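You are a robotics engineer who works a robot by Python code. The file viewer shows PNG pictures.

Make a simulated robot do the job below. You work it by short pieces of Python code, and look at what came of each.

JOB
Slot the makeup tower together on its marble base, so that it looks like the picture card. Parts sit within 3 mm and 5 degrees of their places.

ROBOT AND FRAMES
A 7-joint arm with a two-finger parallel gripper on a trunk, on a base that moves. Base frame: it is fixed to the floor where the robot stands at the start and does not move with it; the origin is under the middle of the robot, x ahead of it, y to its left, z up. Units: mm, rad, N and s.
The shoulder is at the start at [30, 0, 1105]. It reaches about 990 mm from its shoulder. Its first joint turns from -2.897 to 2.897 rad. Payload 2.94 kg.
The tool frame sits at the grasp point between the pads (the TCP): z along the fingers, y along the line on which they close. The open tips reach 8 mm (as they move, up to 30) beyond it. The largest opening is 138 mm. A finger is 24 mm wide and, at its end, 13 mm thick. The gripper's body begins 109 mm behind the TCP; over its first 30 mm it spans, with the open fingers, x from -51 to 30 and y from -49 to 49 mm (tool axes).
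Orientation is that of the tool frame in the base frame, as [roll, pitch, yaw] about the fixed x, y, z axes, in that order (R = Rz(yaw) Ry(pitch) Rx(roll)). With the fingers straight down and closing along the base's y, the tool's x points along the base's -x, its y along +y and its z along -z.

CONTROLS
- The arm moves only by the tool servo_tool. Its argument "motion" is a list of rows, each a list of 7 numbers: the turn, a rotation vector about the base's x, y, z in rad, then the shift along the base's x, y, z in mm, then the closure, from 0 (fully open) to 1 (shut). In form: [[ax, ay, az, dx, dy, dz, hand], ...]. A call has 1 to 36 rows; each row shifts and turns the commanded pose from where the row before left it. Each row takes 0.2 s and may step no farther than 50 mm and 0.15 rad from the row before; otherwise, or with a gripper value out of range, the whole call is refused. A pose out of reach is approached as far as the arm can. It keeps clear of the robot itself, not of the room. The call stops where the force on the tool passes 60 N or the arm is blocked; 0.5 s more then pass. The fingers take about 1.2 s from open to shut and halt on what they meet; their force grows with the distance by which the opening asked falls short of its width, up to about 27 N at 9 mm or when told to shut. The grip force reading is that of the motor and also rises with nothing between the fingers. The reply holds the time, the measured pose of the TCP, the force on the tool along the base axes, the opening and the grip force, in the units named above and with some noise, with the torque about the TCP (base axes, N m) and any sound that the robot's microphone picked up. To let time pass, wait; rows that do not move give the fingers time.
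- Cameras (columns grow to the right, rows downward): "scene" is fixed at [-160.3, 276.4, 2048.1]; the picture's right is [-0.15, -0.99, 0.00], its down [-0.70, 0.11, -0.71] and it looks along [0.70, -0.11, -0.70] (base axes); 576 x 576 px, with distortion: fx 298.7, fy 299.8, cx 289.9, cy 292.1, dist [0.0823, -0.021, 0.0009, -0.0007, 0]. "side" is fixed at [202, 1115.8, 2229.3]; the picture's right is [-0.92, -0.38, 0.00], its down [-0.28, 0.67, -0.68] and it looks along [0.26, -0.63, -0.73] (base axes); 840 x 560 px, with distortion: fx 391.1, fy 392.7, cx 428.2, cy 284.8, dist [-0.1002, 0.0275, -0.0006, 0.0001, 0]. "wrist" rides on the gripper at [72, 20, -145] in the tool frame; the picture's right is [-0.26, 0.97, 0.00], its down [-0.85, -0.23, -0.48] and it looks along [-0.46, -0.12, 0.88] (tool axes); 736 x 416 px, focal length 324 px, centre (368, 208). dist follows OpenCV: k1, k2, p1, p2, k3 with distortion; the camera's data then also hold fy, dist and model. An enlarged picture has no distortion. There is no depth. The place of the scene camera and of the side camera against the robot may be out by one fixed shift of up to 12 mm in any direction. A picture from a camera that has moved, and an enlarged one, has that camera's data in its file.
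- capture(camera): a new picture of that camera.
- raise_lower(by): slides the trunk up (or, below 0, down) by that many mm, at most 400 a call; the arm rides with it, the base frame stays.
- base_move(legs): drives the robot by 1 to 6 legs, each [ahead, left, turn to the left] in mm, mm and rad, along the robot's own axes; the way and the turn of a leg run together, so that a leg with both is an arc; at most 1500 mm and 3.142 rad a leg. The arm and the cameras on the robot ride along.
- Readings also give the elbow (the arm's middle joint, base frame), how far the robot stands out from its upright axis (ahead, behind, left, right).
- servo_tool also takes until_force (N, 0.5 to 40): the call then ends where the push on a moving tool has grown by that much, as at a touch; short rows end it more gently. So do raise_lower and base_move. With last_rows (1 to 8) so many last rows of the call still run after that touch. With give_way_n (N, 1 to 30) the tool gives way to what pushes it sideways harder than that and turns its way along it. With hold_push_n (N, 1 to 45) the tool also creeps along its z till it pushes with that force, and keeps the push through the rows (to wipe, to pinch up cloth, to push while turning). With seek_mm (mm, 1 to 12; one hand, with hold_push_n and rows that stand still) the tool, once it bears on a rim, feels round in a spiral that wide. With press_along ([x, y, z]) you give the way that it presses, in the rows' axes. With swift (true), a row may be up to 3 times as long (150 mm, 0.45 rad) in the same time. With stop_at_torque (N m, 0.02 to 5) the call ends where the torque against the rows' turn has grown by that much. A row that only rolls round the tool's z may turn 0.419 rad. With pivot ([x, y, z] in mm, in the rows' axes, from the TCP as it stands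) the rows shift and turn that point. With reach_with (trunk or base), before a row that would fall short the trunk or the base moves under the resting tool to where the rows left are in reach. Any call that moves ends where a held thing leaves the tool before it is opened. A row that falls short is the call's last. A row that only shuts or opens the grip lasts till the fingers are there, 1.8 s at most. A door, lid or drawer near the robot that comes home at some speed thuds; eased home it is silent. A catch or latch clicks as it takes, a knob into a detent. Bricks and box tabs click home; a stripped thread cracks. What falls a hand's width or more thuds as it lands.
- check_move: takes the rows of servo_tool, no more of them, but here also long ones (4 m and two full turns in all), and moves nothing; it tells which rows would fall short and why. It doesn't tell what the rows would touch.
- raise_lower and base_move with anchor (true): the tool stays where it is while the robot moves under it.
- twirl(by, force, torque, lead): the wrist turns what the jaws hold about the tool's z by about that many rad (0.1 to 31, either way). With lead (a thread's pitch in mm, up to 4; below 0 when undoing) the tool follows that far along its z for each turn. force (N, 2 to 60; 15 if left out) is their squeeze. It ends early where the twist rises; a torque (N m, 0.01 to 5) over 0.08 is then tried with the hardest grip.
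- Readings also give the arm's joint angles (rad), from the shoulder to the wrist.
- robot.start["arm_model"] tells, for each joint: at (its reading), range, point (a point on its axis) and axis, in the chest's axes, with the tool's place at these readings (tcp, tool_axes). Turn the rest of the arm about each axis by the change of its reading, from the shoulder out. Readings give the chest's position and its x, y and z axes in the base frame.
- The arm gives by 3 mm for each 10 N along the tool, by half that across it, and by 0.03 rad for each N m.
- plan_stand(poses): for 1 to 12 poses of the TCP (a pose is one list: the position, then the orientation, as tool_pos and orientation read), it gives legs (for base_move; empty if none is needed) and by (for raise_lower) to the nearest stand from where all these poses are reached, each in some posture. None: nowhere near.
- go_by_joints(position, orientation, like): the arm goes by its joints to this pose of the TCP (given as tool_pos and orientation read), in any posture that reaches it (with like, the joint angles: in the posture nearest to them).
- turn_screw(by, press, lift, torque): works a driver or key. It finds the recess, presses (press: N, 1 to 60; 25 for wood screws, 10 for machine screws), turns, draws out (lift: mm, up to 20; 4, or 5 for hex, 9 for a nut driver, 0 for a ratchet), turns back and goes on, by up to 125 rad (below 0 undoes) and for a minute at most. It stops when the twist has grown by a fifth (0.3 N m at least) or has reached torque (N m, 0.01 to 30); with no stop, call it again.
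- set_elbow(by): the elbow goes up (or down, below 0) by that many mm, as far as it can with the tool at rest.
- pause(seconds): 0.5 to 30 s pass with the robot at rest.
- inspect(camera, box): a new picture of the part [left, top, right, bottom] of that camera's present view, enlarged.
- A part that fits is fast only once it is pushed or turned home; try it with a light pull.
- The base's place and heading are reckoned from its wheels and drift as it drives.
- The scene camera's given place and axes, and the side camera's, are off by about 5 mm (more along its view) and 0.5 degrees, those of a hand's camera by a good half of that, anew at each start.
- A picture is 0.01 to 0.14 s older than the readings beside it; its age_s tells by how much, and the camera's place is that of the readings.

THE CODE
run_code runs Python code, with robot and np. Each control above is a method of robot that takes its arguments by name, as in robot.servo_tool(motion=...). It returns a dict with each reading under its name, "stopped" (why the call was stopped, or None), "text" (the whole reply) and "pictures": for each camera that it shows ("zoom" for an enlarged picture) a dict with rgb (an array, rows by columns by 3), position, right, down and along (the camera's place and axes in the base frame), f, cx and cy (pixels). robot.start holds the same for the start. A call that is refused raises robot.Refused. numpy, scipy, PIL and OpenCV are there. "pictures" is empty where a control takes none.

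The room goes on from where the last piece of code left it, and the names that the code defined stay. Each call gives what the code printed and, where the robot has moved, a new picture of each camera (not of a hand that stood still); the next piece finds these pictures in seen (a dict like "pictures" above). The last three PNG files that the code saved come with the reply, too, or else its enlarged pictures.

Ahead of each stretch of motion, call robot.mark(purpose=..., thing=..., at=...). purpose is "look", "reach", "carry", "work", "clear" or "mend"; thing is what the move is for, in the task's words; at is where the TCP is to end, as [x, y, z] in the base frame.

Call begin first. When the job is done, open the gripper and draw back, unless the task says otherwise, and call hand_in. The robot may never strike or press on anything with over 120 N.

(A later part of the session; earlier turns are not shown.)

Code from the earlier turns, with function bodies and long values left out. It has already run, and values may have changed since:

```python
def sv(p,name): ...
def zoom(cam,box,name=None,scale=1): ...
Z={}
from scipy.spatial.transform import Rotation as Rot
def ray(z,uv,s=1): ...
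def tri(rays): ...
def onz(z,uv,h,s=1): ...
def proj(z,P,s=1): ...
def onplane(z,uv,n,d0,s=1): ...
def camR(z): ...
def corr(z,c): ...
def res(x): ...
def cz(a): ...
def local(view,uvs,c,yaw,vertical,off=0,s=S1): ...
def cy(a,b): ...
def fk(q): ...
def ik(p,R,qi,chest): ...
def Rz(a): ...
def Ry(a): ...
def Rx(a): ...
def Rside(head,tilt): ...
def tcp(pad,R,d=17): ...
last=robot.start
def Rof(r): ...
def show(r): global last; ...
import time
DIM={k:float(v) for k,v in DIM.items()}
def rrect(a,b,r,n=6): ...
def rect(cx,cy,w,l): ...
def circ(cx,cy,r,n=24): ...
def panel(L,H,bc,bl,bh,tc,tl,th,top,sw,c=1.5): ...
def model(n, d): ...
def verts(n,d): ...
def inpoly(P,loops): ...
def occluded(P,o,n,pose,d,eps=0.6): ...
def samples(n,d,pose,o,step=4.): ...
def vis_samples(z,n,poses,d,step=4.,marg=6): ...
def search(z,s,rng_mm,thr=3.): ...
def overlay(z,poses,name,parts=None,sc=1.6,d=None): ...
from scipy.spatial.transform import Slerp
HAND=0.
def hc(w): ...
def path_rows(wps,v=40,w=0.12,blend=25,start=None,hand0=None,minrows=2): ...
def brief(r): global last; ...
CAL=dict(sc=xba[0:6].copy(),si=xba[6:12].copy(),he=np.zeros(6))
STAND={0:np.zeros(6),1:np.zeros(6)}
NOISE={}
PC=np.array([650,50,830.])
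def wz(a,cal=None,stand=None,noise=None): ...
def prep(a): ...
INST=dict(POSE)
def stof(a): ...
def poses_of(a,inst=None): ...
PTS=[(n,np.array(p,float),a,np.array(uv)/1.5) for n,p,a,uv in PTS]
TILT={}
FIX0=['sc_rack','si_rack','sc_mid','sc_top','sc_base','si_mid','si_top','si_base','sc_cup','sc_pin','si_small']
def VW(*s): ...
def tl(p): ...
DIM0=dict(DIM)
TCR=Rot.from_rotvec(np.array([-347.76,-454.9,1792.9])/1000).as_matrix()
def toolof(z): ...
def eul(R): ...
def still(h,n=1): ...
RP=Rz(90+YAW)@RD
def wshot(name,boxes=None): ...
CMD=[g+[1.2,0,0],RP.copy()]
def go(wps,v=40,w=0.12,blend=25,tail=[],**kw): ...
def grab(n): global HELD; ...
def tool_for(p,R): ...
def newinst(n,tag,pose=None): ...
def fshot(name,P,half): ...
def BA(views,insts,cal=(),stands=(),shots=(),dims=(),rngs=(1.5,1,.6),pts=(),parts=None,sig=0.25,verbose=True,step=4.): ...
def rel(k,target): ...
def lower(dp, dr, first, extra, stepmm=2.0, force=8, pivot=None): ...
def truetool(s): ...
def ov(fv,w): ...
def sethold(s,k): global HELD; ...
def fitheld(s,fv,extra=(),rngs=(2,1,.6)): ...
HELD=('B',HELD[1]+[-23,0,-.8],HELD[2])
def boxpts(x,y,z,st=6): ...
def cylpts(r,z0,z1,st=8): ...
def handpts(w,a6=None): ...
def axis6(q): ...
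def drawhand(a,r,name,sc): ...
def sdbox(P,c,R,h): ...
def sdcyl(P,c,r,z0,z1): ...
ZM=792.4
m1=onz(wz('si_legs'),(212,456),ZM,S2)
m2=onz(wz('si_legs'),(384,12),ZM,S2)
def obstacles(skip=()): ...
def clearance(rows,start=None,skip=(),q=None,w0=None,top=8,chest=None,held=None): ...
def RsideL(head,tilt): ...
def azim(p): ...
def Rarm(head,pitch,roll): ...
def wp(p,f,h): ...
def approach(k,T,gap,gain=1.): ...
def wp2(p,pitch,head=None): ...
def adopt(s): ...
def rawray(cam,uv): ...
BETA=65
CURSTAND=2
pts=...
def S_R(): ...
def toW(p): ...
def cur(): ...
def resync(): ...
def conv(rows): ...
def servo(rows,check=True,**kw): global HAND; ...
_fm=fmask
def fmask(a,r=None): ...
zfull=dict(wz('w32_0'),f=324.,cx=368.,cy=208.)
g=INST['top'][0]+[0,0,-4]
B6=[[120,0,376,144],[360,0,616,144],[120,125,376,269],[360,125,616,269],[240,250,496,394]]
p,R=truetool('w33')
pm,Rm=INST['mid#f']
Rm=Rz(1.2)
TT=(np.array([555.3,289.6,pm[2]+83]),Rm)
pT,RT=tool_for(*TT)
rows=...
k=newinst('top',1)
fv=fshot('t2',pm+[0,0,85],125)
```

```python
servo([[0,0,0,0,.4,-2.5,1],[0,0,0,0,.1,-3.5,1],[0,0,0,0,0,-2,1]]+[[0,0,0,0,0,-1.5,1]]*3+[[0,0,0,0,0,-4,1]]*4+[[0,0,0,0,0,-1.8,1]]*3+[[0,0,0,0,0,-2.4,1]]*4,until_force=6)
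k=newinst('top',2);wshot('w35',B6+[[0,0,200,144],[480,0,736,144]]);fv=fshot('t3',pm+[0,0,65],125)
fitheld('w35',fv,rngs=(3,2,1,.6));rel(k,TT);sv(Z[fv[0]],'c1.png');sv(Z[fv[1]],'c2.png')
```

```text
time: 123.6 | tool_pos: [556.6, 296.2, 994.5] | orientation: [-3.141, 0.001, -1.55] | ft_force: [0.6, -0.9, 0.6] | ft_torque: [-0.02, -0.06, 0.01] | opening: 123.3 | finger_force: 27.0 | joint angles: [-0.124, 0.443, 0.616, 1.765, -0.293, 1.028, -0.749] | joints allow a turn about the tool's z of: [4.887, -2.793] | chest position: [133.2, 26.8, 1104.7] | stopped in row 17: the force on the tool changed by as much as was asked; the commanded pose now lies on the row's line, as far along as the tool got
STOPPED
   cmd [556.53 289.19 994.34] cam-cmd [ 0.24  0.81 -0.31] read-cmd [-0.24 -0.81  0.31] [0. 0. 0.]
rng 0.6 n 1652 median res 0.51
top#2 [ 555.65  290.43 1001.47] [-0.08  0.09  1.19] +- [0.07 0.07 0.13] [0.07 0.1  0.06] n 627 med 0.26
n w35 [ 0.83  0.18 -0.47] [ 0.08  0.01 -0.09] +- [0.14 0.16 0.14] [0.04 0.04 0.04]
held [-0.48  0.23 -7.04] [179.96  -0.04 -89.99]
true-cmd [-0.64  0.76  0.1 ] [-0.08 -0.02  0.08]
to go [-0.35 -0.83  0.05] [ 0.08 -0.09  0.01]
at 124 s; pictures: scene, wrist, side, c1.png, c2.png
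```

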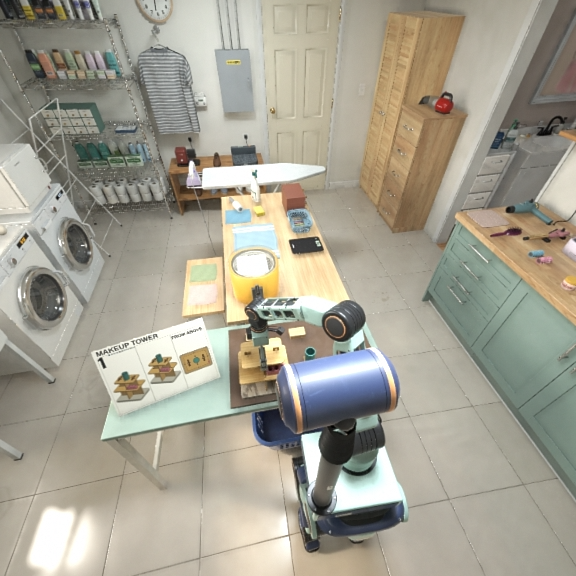

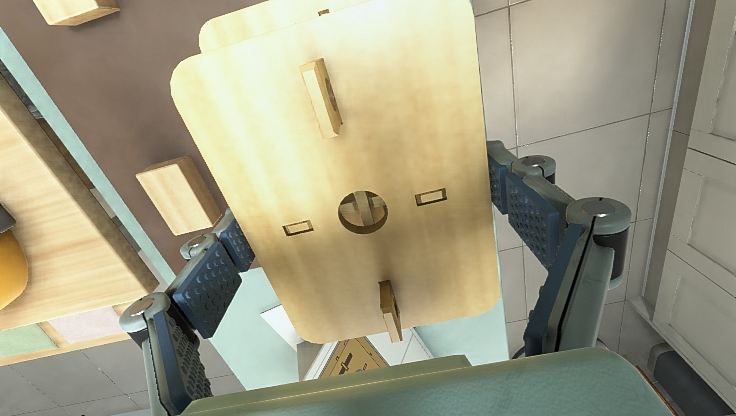

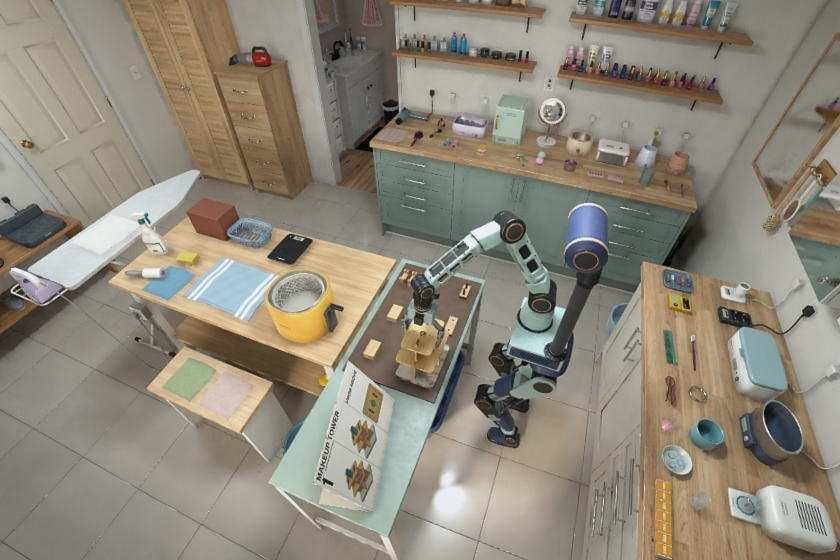

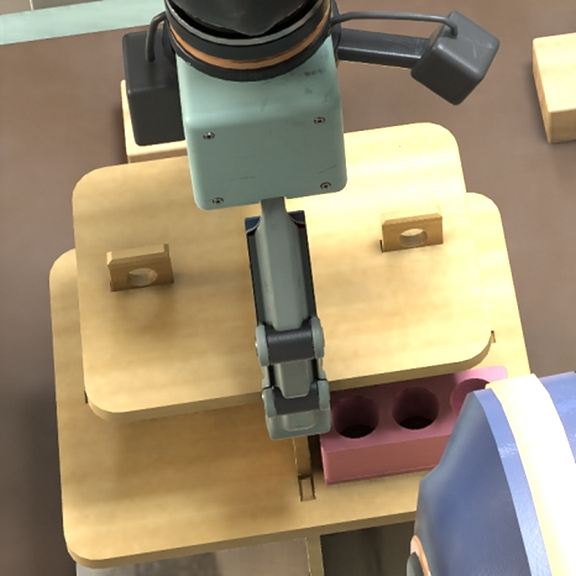

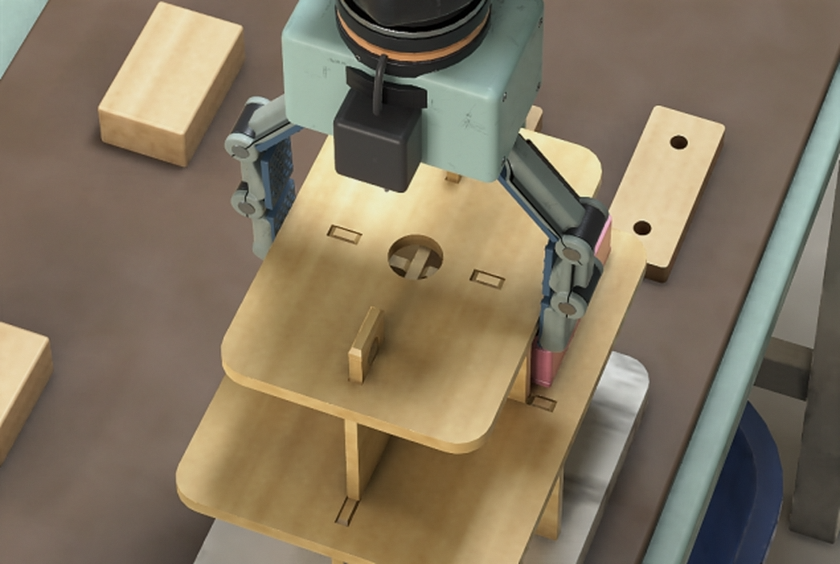

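```python
import copy
SAVE=copy.deepcopy((INST,CAL,STAND,NOISE,DIM))
use=['w0','w1','w2','w3','w4','w5','w6','w9','w14','w15','w16','w17','w19','w20','w23','w27','w28','w31','w32','w33']
vs=FIX0+['sc_t0','si_t0','sc_m3','si_m3']+VW(*use)
ins=sorted({k for a in vs for k in stof(a).values()})
t=time.time();_=BA(vs,ins,cal=['sc','si','he'],stands=[0,2],shots=use,rngs=(.7,),verbose=False,step=6);print(time.time()-t)
print(CAL['he'][:3],np.degrees(CAL['he'][3:]),'was',SAVE[1]['he'][:3],np.degrees(SAVE[1]['he'][3:]),'tool-frame change',TCR@(CAL['he'][:3]-SAVE[1]['he'][:3]))
for k in ['base','top','cup','pinL','pinR','mid#f','D#f']: print(k,INST[k][0],INST[k][0]-SAVE[0][k][0])
print(STAND[2][:3],np.degrees(STAND[2][3:]))
for s in use: print(s,NOISE[s][:3],end=' ')
a=zoom('wrist',[470,120,590,220],'c1.png',1.5)
f2=fshot('tip',truetool('w35')[0]+[-68,0,10],30);sv(Z[f2[1]],'c2.png')
```

```text
6.942545652389526
[ 1.36 -2.2  -2.34] [ 0.03  0.23 -0.24] was [ 1.42 -1.87 -3.22] [ 0.07  0.21 -0.17] tool-frame change [-0.11 -0.09  0.93]
base [555.37 289.65 809.43] [-0.44 -0.06 -0.88]
top [779.53 325.11 829.55] [-0.46  0.29 -0.85]
cup [610.65  70.91 875.67] [-0.25  0.02 -0.9 ]
pinL [ 515.46 -129.46  852.62] [-0.12  0.06 -0.01]
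pinR [ 516.56 -173.59  852.76] [-0.01 -0.03 -0.01]
mid#f [554.98 289.15 917.52] [-0.41 -0.11 -1.  ]
D#f [554.94 289.43 917.78] [-0.49 -0.06 -0.84]
[-0.61 -7.08  0.13] [ 0.03 -0.02  0.06]
w0 [-0.01 -0.02  0.09] w1 [-0.11 -0.02 -0.13] w2 [ 0.69 -0.01  0.48] w3 [ 0.7  -0.14 -0.03] w4 [-0.79  0.11 -0.04] w5 [ 0.63 -0.3   0.21] w6 [-0.14 -0.11 -0.74] w9 [0.17 0.11 0.55] w14 [0.74 0.14 0.38] w15 [-0.24 -0.83  0.27] w16 [-0.83  0.5  -0.11] w17 [ 0.41 -0.14 -0.66] w19 [-0.01  0.68  0.33] w20 [ 0.24 -0.73 -0.09] w23 [-0.44 -0.04  1.21] w27 [-0.03  0.14 -0.11] w28 [ 0.4   0.35 -0.76] w31 [-1.27  0.08 -0.84] w32 [-0.32 -0.51 -0.29] w33 [0.32 0.53 0.2 ]
at 124 s; pictures: c1.png, c2.png
```

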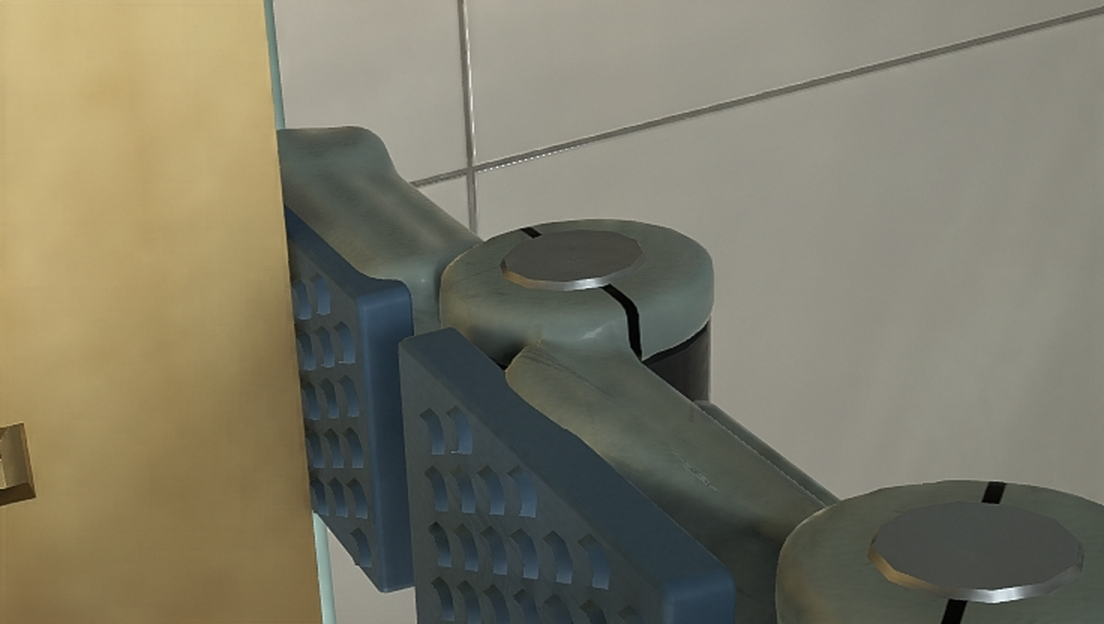

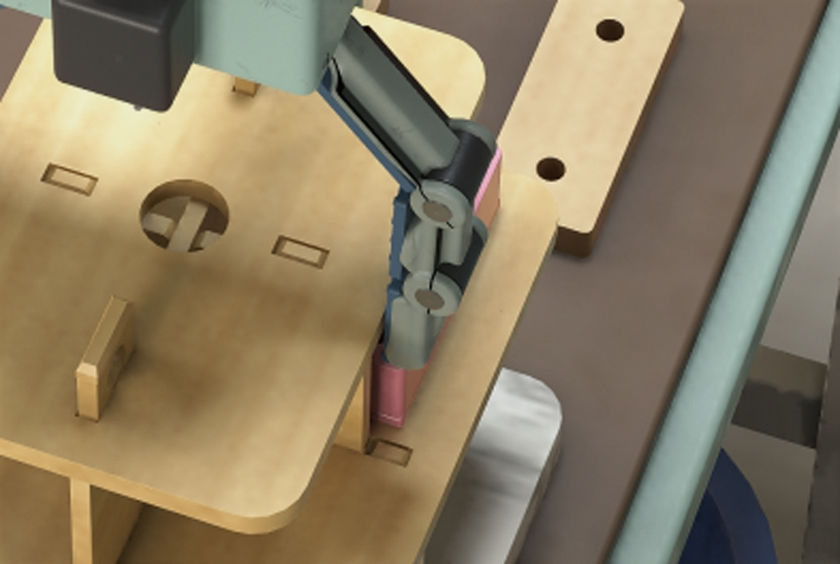

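```python
for n in('pinL','pinR'):
    p,e=tri([ray(wz(a),uv) for m,_,a,uv in PTS if m==n]);print(n,p,e,INST[n][0]);INST[n]=(np.r_[INST[n][0][:2],p[2]],np.eye(3))
INST['top#2']=(INST['top#2'][0]+[-.45,-.05,-.9],INST['top#2'][1])
_=BA(VW('w35'),[],shots=['w35'],rngs=(1.5,.8),parts=['top'])
adopt('w35');newinst('top','f',INST['top#2']);TILT['top#f']=.01;ZM-=.9;m1[2]-=.9;m2[2]-=.9
b=np.radians(BETA);U=np.array([-np.sin(b),0,np.cos(b)]);V_=np.array([np.cos(b),0,np.sin(b)])
REAR=25.7*V_-1.0*U
Rpin=Rarm(-80,BETA,180);print(Rpin@U)
g=INST['pinL'][0]-Rpin@REAR;pre=g+Rz(-80)@[-6,0,32]
def sl(R0,R1,f): return Slerp([0,1],Rot.from_matrix([R0,R1]))(f).as_matrix()
rows=path_rows([(CMD[0]+[0,0,65],CMD[1],0.),([540,110,1045],sl(CMD[1],Rpin,.25),hc(80)),([517,-70,960],sl(CMD[1],Rpin,.85),hc(28)),(pre,Rpin)],36,.125,18,tuple(CMD),0.);s,q=clearance(rows)
clearance(path_rows([(g,Rpin)],10,.1,0,s,hc(28)),s,q=q)
print(robot.check_move(motion=conv(rows))['text'])
```

```text
pinL [ 515.62 -129.24  851.03] 0.383323887580127 [ 515.46 -129.46  852.62]
pinR [ 516.39 -173.41  851.18] 0.561330980454276 [ 516.56 -173.59  852.76]
rng 0.8 n 227 median res 0.3
n w35 [ 0.42 -0.51 -0.56] [ 0.07  0.02 -0.01] +- [0.16 0.15 0.1 ] [0.05 0.05 0.04]
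[ 0. -0. -1.]
18 rows; [(('tip', 'top'), 6.7, 0), (('tip', 'pinL'), 13.6, 17), (('tip', 'C'), 14.2, 0), (('j6', 'top'), 17.4, 17), (('knuckle', 'top'), 28.2, 0), (('knuckle', 'C'), 34.4, 0), (('j6', 'lip'), 34.4, 17), (('knuckle', 'pinL'), 41.9, 17)] q [-0.38  0.75 -0.01  2.33 -1.35  1.14 -0.07]
6 rows; [(('tip', 'pinL'), 7.1, 3), (('j6', 'lip'), 17.0, 5), (('tip', 'pinblock'), 17.2, 5), (('j6', 'top'), 17.7, 0), (('j6', 'mid'), 23.5, 5), (('knuckle', 'pinL'), 26.2, 5), (('knuckle', 'pinblock'), 29.3, 5), (('tip', 'pinR'), 31.9, 5)] q [-0.35  0.85 -0.    2.3  -1.4   1.13  0.01]
every row is in reach
at 124 s; pictures: scene, wrist, side
```

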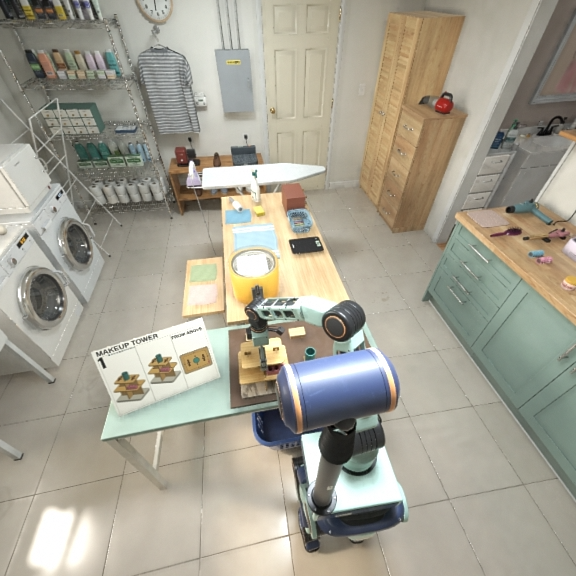

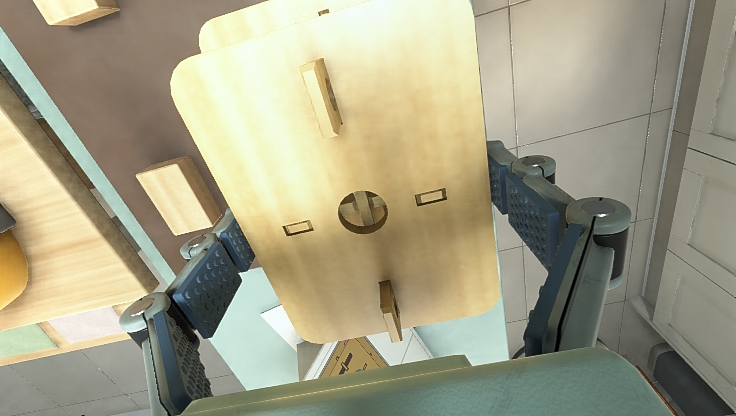

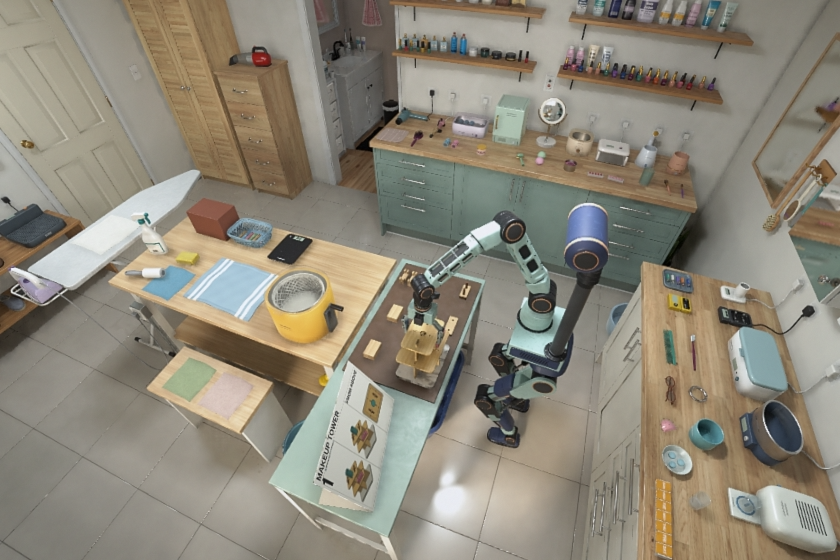

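```python
HP=-71;Rpin=Rarm(HP,BETA,180)
g=INST['pinL'][0]-Rpin@REAR;pre=g+Rz(HP)@[-3,0,22]
rows=path_rows([(CMD[0]+[0,0,65],CMD[1],0.),([540,110,1045],sl(CMD[1],Rpin,.25),hc(80)),([522,-80,945],sl(CMD[1],Rpin,.85),hc(28)),(pre,Rpin)],36,.125,18,tuple(CMD),0.);s,q=clearance(rows)
clearance(path_rows([(g,Rpin)],10,.1,0,s,hc(28)),s,q=q)
assert robot.check_move(motion=conv(rows))['text'].startswith('every')
robot.mark(purpose='clear',thing='top shelf',at=list(CMD[0]+[0,7,65]))
servo(still(0.))
robot.mark(purpose='reach',thing='first pin',at=list(g+[0,7,0]))
servo(rows)
B7=[[290,120,450,210],[240,0,496,144],[0,0,256,144],[480,0,736,144],[480,125,736,269],[0,125,256,269]]
wshot('w36',B7);fv=fshot('p0',g+[5,-10,10],55)
ov(fv,'w36_0')
```

```text
18 rows; [(('tip', 'top'), 6.7, 0), (('tip', 'pinL'), 7.7, 17), (('tip', 'C'), 14.2, 0), (('knuckle', 'top'), 28.4, 0), (('knuckle', 'C'), 34.6, 0), (('knuckle', 'pinL'), 36.1, 17), (('j6', 'top'), 36.3, 15), (('tip', 'pinR'), 38.5, 17)] q [-0.38  0.77 -0.01  2.45 -1.56  1.13  0.09]
5 rows; [(('tip', 'pinL'), 6.5, 1), (('tip', 'pinblock'), 17.2, 4), (('knuckle', 'pinL'), 26.5, 4), (('j6', 'mid'), 28.2, 4), (('tip', 'pinR'), 29.5, 4), (('knuckle', 'pinblock'), 30.4, 4), (('tip', 'mat'), 35.7, 4), (('j6', 'lip'), 42.4, 3)] q [-0.37  0.85 -0.    2.42 -1.6   1.13  0.14]
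time: 124.1 | tool_pos: [556.6, 296.2, 994.6] | orientation: [-3.141, 0.001, -1.55] | ft_force: [0.1, -1.0, -0.7] | mean force: [0.09, -0.17, 0.4] | ft_torque: [-0.03, 0.03, -0.01] | opening: 138.2 | finger_force: 0.1 | joint angles: [-0.124, 0.442, 0.614, 1.765, -0.293, 1.026, -0.749] | joints allow a turn about the tool's z of: [4.887, -2.793] | chest position: [133.2, 26.8, 1104.7]
   cmd [555.48 289.81 994.27] cam-cmd [ 0.62  0.74 -0.15] read-cmd [ 0.2  -0.88  0.55] [ 0.06 -0.05 -0.01]
time: 128.2 | tool_pos: [507.4, -95.3, 871.7] | orientation: [-3.136, -1.135, -1.243] | ft_force: [-0.3, -0.3, -0.4] | ft_torque: [0.02, 0.0, -0.02] | opening: 27.5 | finger_force: 0.0 | joint angles: [-0.18, 0.803, 0.223, 2.435, -1.599, 1.299, 0.087] | joints allow a turn about the tool's z of: [2.793, -2.967] | chest position: [132.8, 26.3, 1106.9]
   cmd [ 506.12 -102.33  872.03] cam-cmd [ 0.5   0.25 -0.76] read-cmd [ 0.82 -0.23 -0.33] [-0.1  -0.23  0.42]
at 128 s; pictures: scene, wrist, side, c1.png, c2.png, c3.png
```

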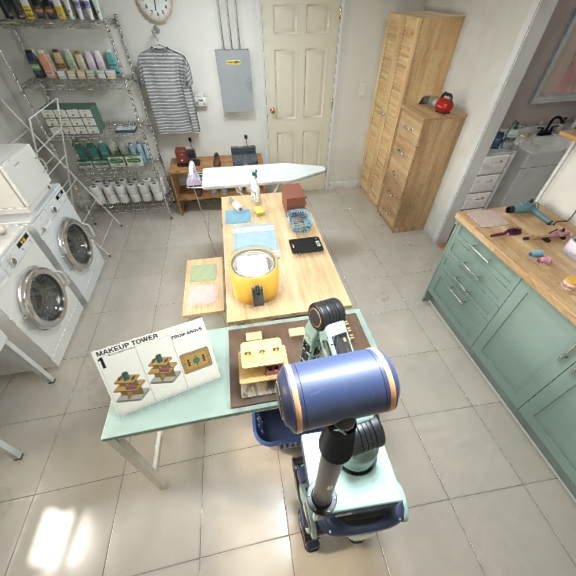

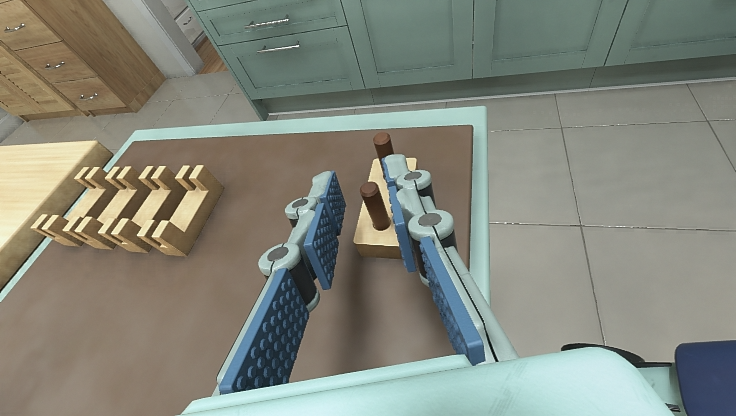

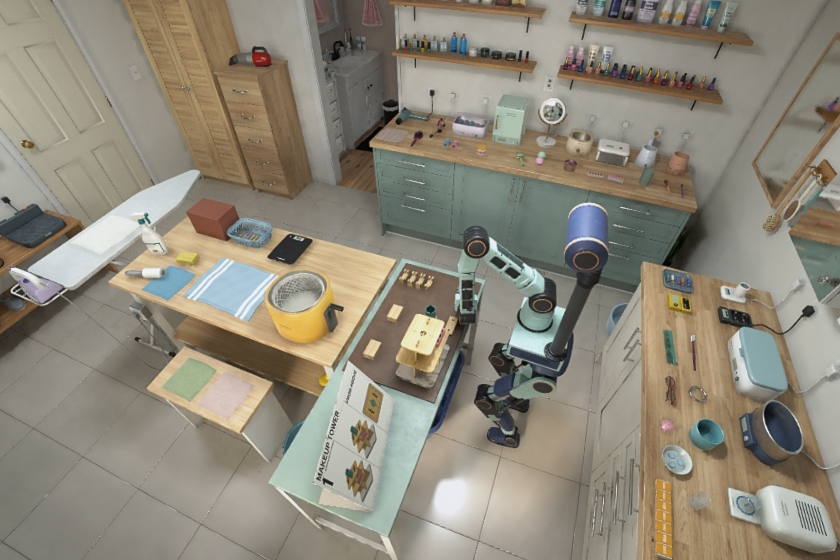

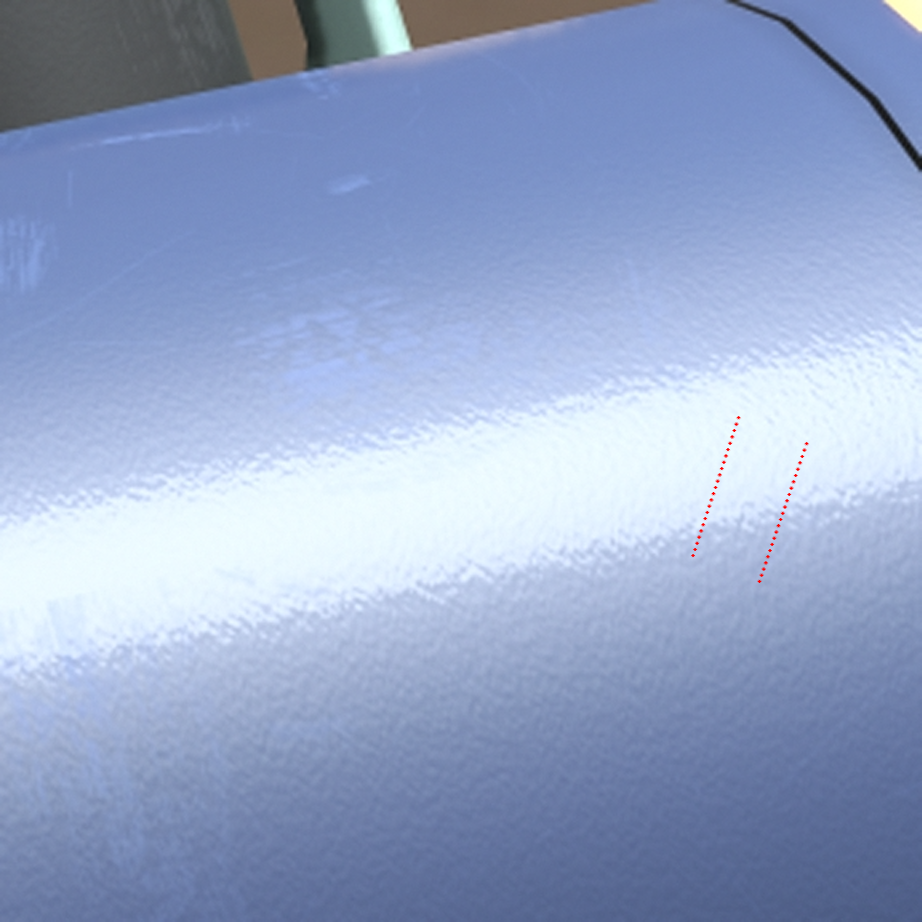

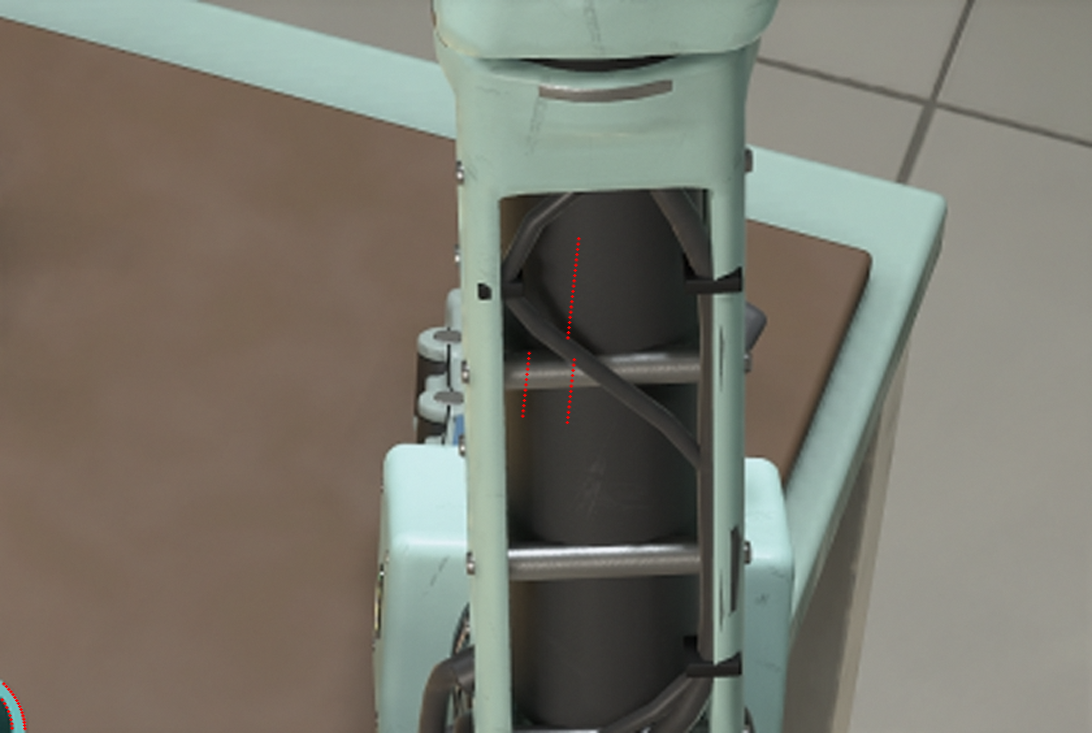

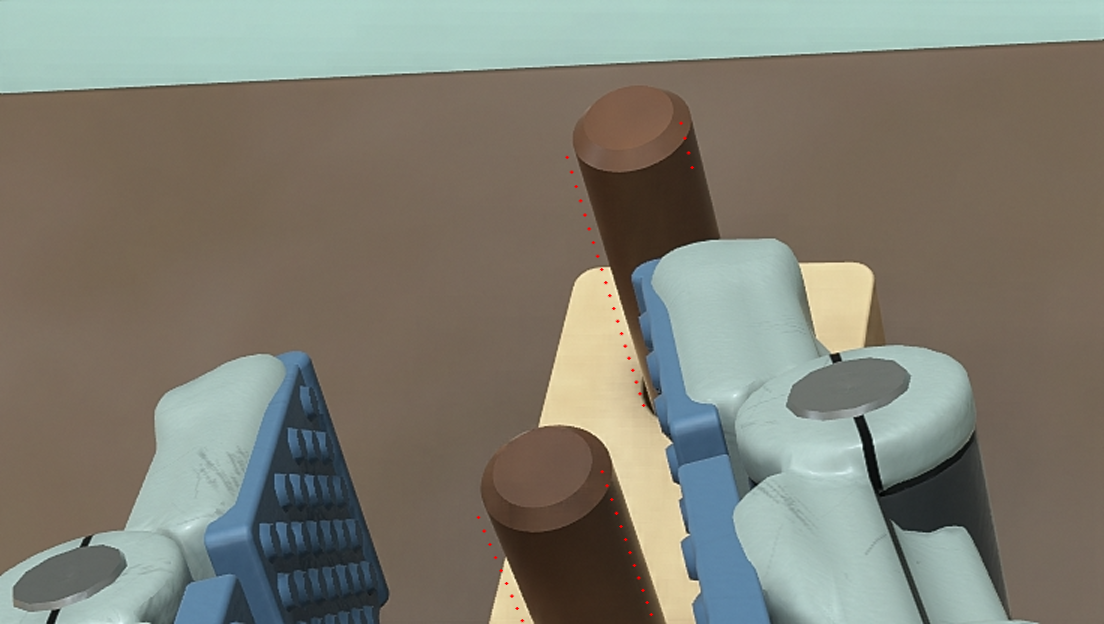

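```python
pts=[('pinL',(0,0,0),'w36_0',np.array((543,466))/1.5),('pinR',(0,0,0),'w36_0',np.array((629,117))/1.5)]
_=BA([],[],shots=['w36'],rngs=(0,),pts=pts)
_=BA(VW('w36'),[],shots=['w36'],rngs=(1,.6),pts=pts,parts=['pinL','pinR'])
p,R=truetool('w36');print(p-CMD[0],np.degrees(Rot.from_matrix(R@CMD[1].T).as_rotvec()))
def intool(a,uv,axis,val,s=1.5):
    p,R=truetool(a.split('_')[0]);return R.T@(onplane(wz(a),uv,R[:,axis],R[:,axis]@p+val,s)-p)
for uv in [(308,350),(389,602),(246,527)]: q_=intool('w36_0',uv,1,-13.75);print(q_,q_@U,q_@V_)
for uv in [(308,350),(283,352),(632,265),(720,239),(775,239),(210,372)]: q_=intool('w36_0',uv,0,12);print(uv,q_,q_@U,q_@V_)
for uv in [(70,578),(848,388)]: print(intool('w36_0',uv,0,14))
overlay(wz('w36_0'),poses_of('w36'),'c1.png',sc=1.5)
```

```text
rng 0 n 4 median res 0.3
n w36 [-0.86  0.49 -0.08] [-0.01 -0.03 -0.01] +- [0.22 0.22 0.54] [0.05 0.05 0.06]
rng 0.6 n 26 median res 0.38
n w36 [-0.85  0.48 -0.04] [-0.01 -0.03 -0.01] +- [0.21 0.22 0.53] [0.05 0.05 0.06]
[ 1.33  0.89 -0.8 ] [-0.09 -0.24  0.44]
[ 11.88 -13.75  29.23] 1.5856304607087086 31.512615159794635
[-12.06 -13.75  27.7 ] 22.638685217547902 20.001778877515825
[ 14.49 -13.75  -9.26] -17.04782299570521 -2.265556123784149
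(308, 350) [ 12.   -13.68  28.9 ] 1.3372982146392751 31.262264273908986
(283, 352) [ 12.   -15.98  29.92] 1.7704704258473287 32.19120507861715
(632, 265) [12.   14.23 29.72] 1.683593912061622 32.00489779357384
(720, 239) [12.   21.73 30.62] 2.0655076801261854 32.82391451222614
(775, 239) [12.   26.04 27.41] 0.7089962082927856 29.914866273129014
(210, 372) [ 12.   -22.4   29.53] 1.605711473134176 31.8378783643077
[ 14.   -26.62  -9.52]
[14.   27.84 -9.24]
at 128 s; pictures: c1.png
```

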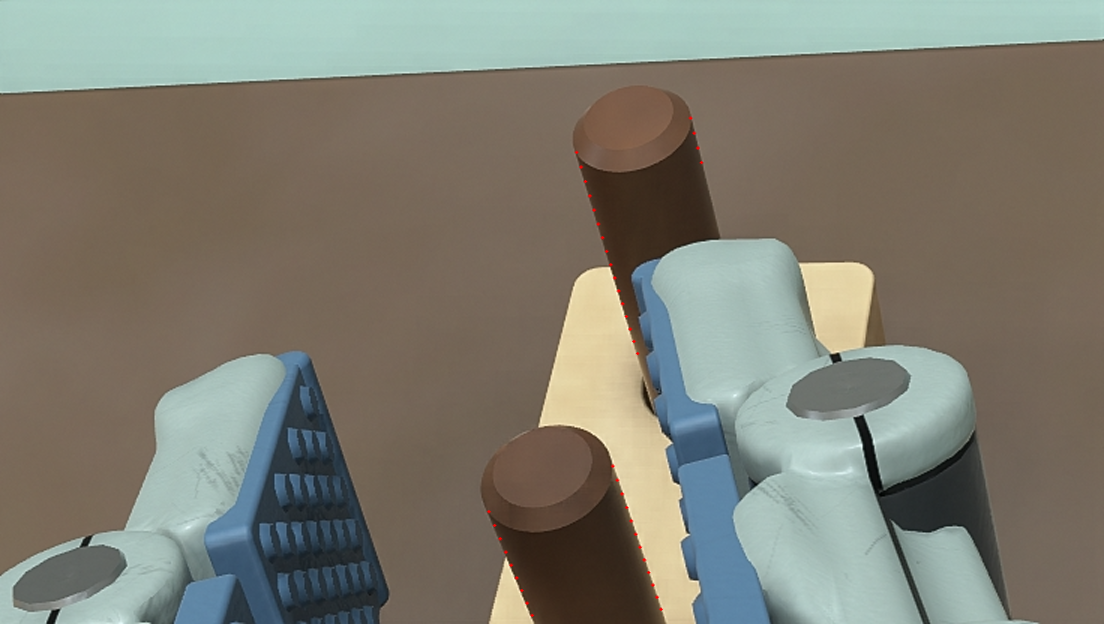

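```python
REAR=26.0*V_-1.0*U
CMD[0]=CMD[0]+[1.0,.6,-.5]
g=INST['pinL'][0]-Rpin@REAR
go([(g,Rpin,hc(24))],v=9)
wshot('w37',[[290,110,450,200],[290,170,450,260]])
overlay(wz('w37_0'),poses_of('w37'),'c1.png',sc=1.5)
print([proj(wz('w37_0'),INST[n][0],1.5) for n in('pinL','pinR')])
```

```text
time: 129.4 | tool_pos: [506.2, -98.2, 850.0] | orientation: [-3.138, -1.136, -1.238] | ft_force: [0.1, 0.1, -0.1] | ft_torque: [-0.05, 0.02, -0.01] | opening: 24.4 | finger_force: 0.0 | joint angles: [-0.185, 0.873, 0.206, 2.414, -1.63, 1.299, 0.138] | joints allow a turn about the tool's z of: [2.793, -3.142] | chest position: [132.9, 26.3, 1106.9]
   cmd [ 507.   -104.88  850.03] cam-cmd [-1.87 -0.94  0.02] read-cmd [-1.25 -0.57 -0.03] [-0.1  -0.21  0.26]
[array([441.22, 415.26]), array([544.96,  47.66])]
at 129 s; pictures: scene, wrist, side, c1.png
```

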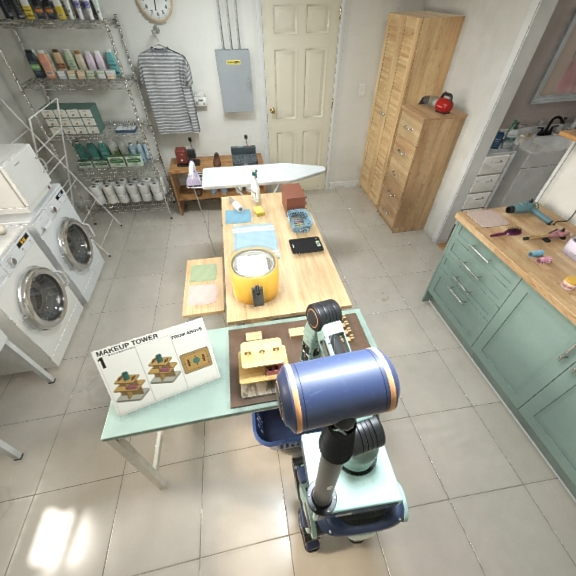

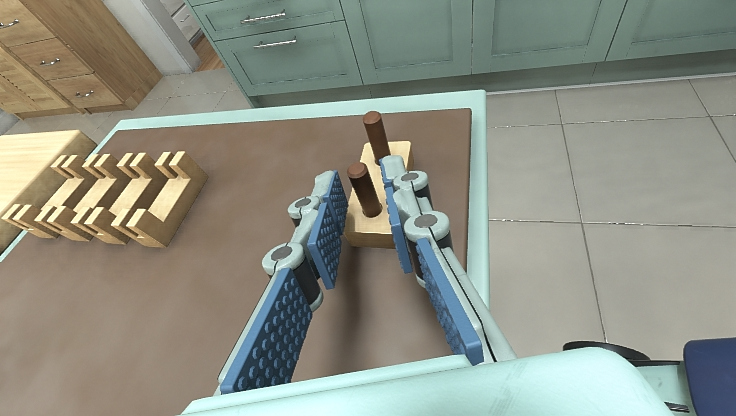

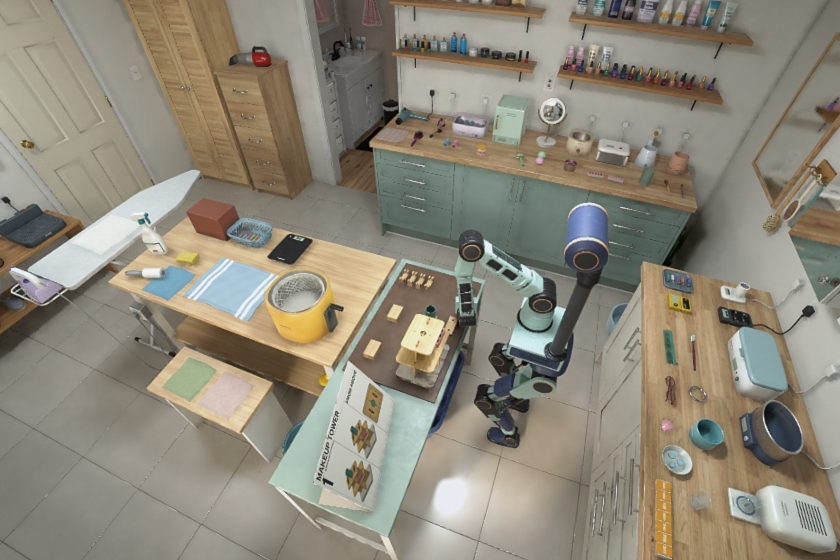

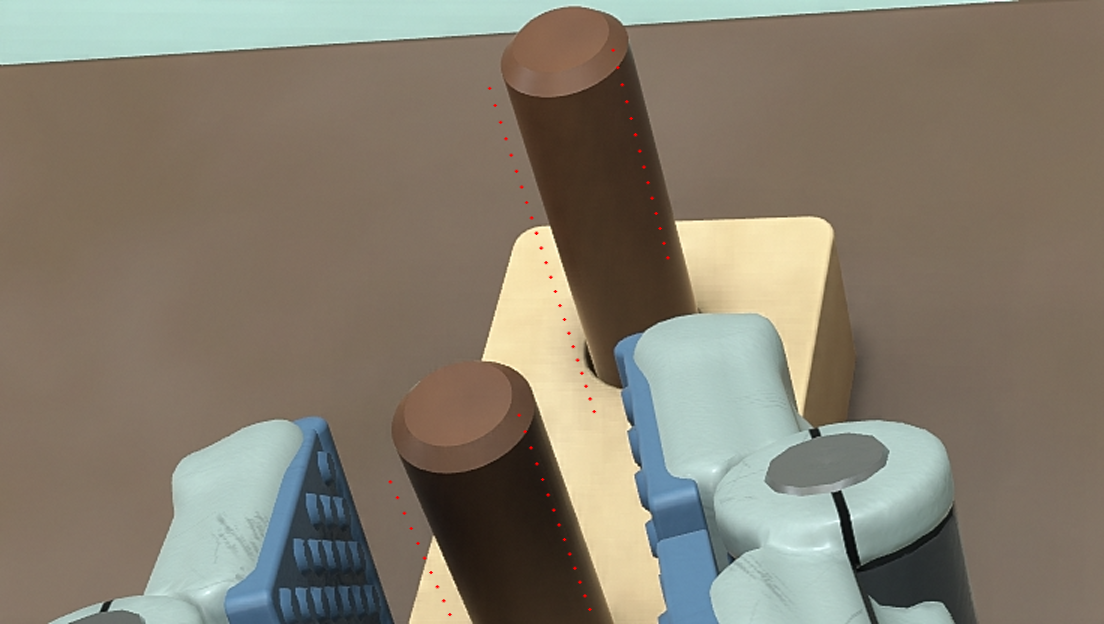

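```python
pts=[('pinL',(0,0,0),'w37_0',np.array((458,403))/1.5),('pinR',(0,0,0),'w37_0',np.array((561,38))/1.5)]
_=BA([],[],shots=['w37'],rngs=(0,),pts=pts,verbose=False)
_=BA(VW('w37'),[],shots=['w37'],rngs=(1,.6),pts=pts,parts=['pinL','pinR'])
p,R=truetool('w37');print(p-CMD[0]);q_=R.T@(INST['pinL'][0]-p);print('pin top in hand u,y,v',q_@U,q_[1],q_@V_)
sv(Z['w37_1'],'c1.png')
```

```text
rng 0.6 n 52 median res 0.24
n w37 [-1.22  0.85  0.06] [-0.02 -0.04 -0.02] +- [0.19 0.21 0.49] [0.05 0.05 0.05]
[-0.63  0.05 -0.22]
pin top in hand u,y,v -1.1426381920186923 -0.44524034156358727 26.260845957189872
at 129 s; pictures: c1.png
```

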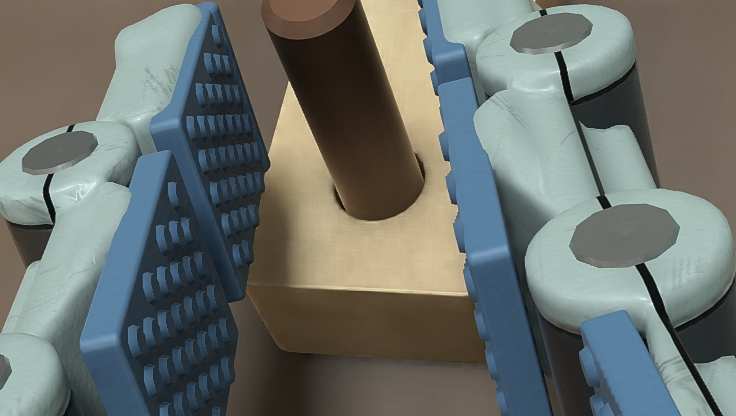

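```python
adopt('w37');servo(still(1));grab('pinL')
wshot('w38',[[290,110,450,200],[290,150,450,240]])
sv(Z['w38_1'],'c1.png')
DIM['pL']=60.;DIM0['pL']=60.
pD,RDp=INST['D#f'];pt_,Rt_=INST['top#f'];Rt_=Rz(eul(Rt_)[2])
Rins=Rarm(eul(Rt_)[2],-(90-BETA),180);print(Rins@U,Rins@V_)
def eye(s): return pt_+Rt_@[0,58*s,7]
def ins_pose(s,tipgap): return eye(s)+Rt_@[3+tipgap+60,0,0]-Rins@REAR
hov=ins_pose(1,10)+[0,0,6]
Rm1=Rarm(-60,25,180);Rm2=Rarm(-25,-8,180)
rows=path_rows([(CMD[0]+[0,0,42],CMD[1]),([570,-40,990],sl(Rpin,Rins,.3)),([625,180,1090],sl(Rpin,Rins,.75)),(hov+[0,-15,40],Rins),(hov,Rins)],34,.12,18,tuple(CMD));s,q=clearance(rows,skip=['pinL'],held=HELD)
print(robot.check_move(motion=conv(rows))['text'])
```

```text
time: 130.5 | tool_pos: [506.2, -98.1, 850.0] | orientation: [-3.138, -1.136, -1.238] | ft_force: [-0.6, 0.5, 0.4] | mean force: [0.04, 0.0, -0.06] | ft_torque: [-0.01, 0.03, 0.02] | opening: 12.2 | finger_force: 26.7 | joint angles: [-0.185, 0.873, 0.206, 2.414, -1.63, 1.299, 0.138] | joints allow a turn about the tool's z of: [2.793, -3.142] | chest position: [132.8, 26.4, 1106.9]
   cmd [ 506.37 -104.83  849.81] cam-cmd [-1.23 -0.88  0.23] read-cmd [-0.63 -0.52  0.19] [-0.01  0.01 -0.04]
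[-1.   -0.02 -0.  ] [ 0. -0. -1.]
22 rows; [(('held', 'pinblock'), -9.5, 0), (('held', 'top'), 5.4, 21), (('held', 'mat'), 9.0, 0), (('tip', 'top'), 11.4, 21), (('held', 'D'), 12.1, 20), (('tip', 'pinblock'), 25.0, 0), (('tip', 'pinR'), 30.9, 0), (('held', 'pinR'), 32.2, 0)] q [-0.51  0.95  0.    0.73  0.21  1.85 -2.63]
every row is in reach
at 131 s; pictures: scene, wrist, side, c1.png
```

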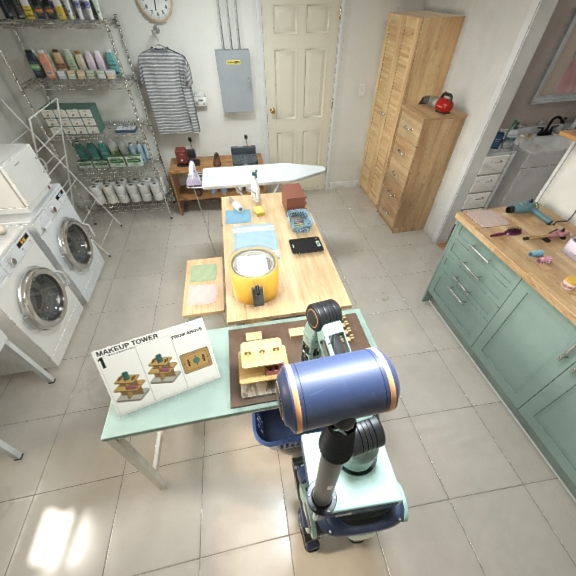

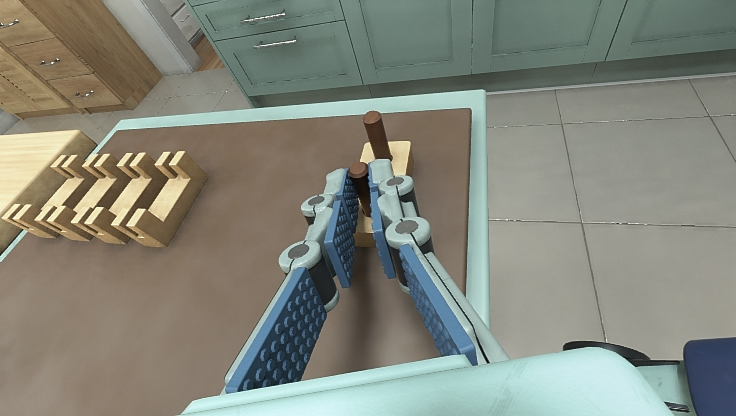

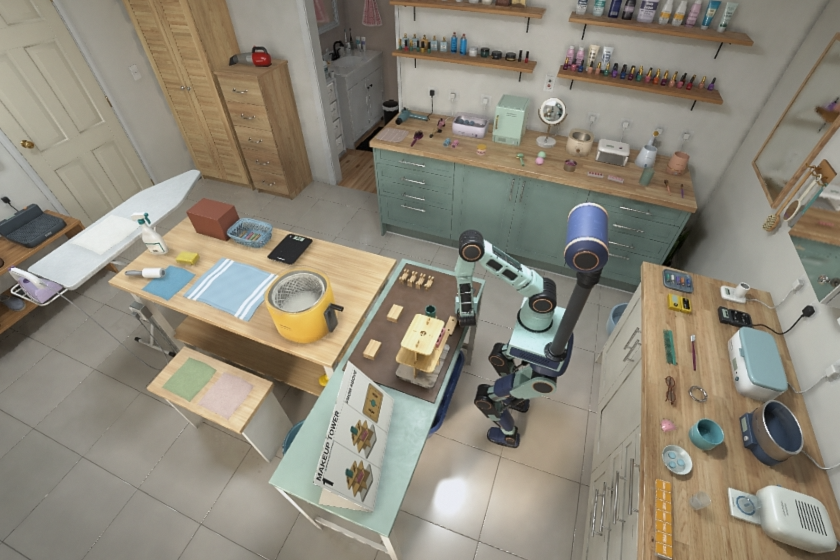

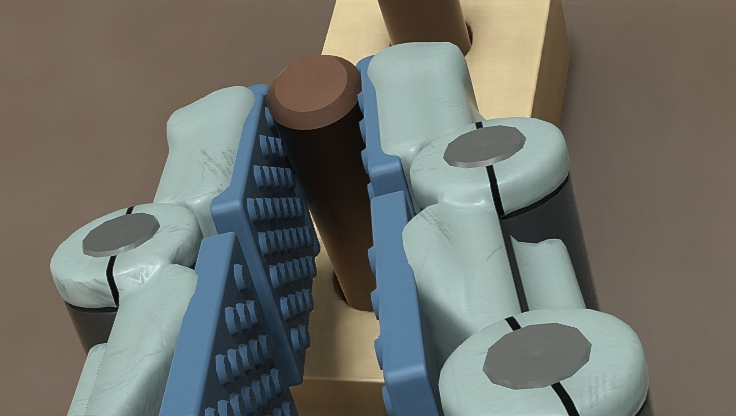

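```python
def pin_carry(hov,mid):
    up=[[0,0,0,0,0,z,1] for z in(3,6,8,10)];s0=(CMD[0]+[0,0,27],CMD[1])
    return up+path_rows([(s0[0]+[0,0,22],CMD[1]),([570,-40,990],sl(Rpin,Rins,.3)),(mid,sl(Rpin,Rins,.75)),(hov+[0,-15,40],Rins),(hov,Rins)],34,.12,18,s0)
rows=pin_carry(hov,[625,180,1090]);clearance(rows,skip=['pinL'],held=HELD)
robot.mark(purpose='carry',thing='first pin',at=list(ins_pose(1,-33)+[0,7,0]))
servo(rows)
B8=[[290,130,450,220],[290,190,450,280],[120,100,376,244],[360,100,616,244],[120,230,376,374],[360,230,616,374]]
k=newinst('pinL',1);wshot('w39',B8);fv=fshot('p1',eye(1)+[35,0,0],55);fw=fshot('p1w',pt_+[0,0,-30],125)
_=BA(fw+fv,['top#f','D#f','mid#f'],rngs=(1.5,1,.6),parts=['top','D','mid'])
_=BA(VW('w39'),[],shots=['w39'],rngs=(3,2,1,.6),parts=['top','D','mid','base'])
p,R=truetool('w39');INST[k]=(p+R@HELD[1],R@HELD[2]);print(p-CMD[0])
ov(fv,'w39_1')
```

```text
26 rows; [(('held', 'pinblock'), -8.5, 1), (('held', 'mat'), 4.0, 0), (('held', 'top'), 5.4, 25), (('tip', 'top'), 11.4, 25), (('held', 'D'), 12.1, 24), (('tip', 'pinblock'), 20.0, 0), (('tip', 'pinR'), 30.1, 0), (('knuckle', 'pinblock'), 30.5, 0)] q [-0.51  0.95  0.    0.73  0.21  1.85 -2.63]
time: 136.1 | tool_pos: [625.5, 358.2, 1038.4] | orientation: [3.132, 0.444, 0.017] | ft_force: [0.0, 0.7, 0.0] | ft_torque: [-0.03, 0.0, -0.03] | opening: 12.2 | finger_force: 26.9 | joint angles: [-0.305, 1.054, 0.728, 0.665, -0.325, 1.901, -2.388] | joints allow a turn about the tool's z of: [5.76, -0.698] | chest position: [133.4, 27.1, 1105.6]
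   cmd [ 625.98  349.87 1039.57] cam-cmd [-2.    1.22  1.43] read-cmd [-1.49  1.12 -0.89] [-0.5   0.43  0.03]
rng 0.6 n 1869 median res 0.2
top#f [ 555.27  290.35 1000.33] [-0.07  0.    1.35] +- [0.07 0.06 0.11] [0.08 0.09 0.06] n 964 med 0.16
D#f [555.12 290.11 917.75] [0.04 0.09 1.33] +- [0.21 0.3  0.23] [0.19 0.14 0.08] n 427 med 0.28
mid#f [555.21 289.61 917.34] [0.1  0.03 1.27] +- [0.09 0.07 0.2 ] [0.13 0.12 0.06] n 478 med 0.23
rng 0.6 n 463 median res 0.32
n w39 [ 0.05 -1.37 -0.05] [ 0.01  0.06 -0.02] +- [0.2  0.17 0.13] [0.04 0.04 0.03]
[-1.22  0.68  0.38]
at 136 s; pictures: scene, wrist, side, c1.png, c2.png, c3.png
```

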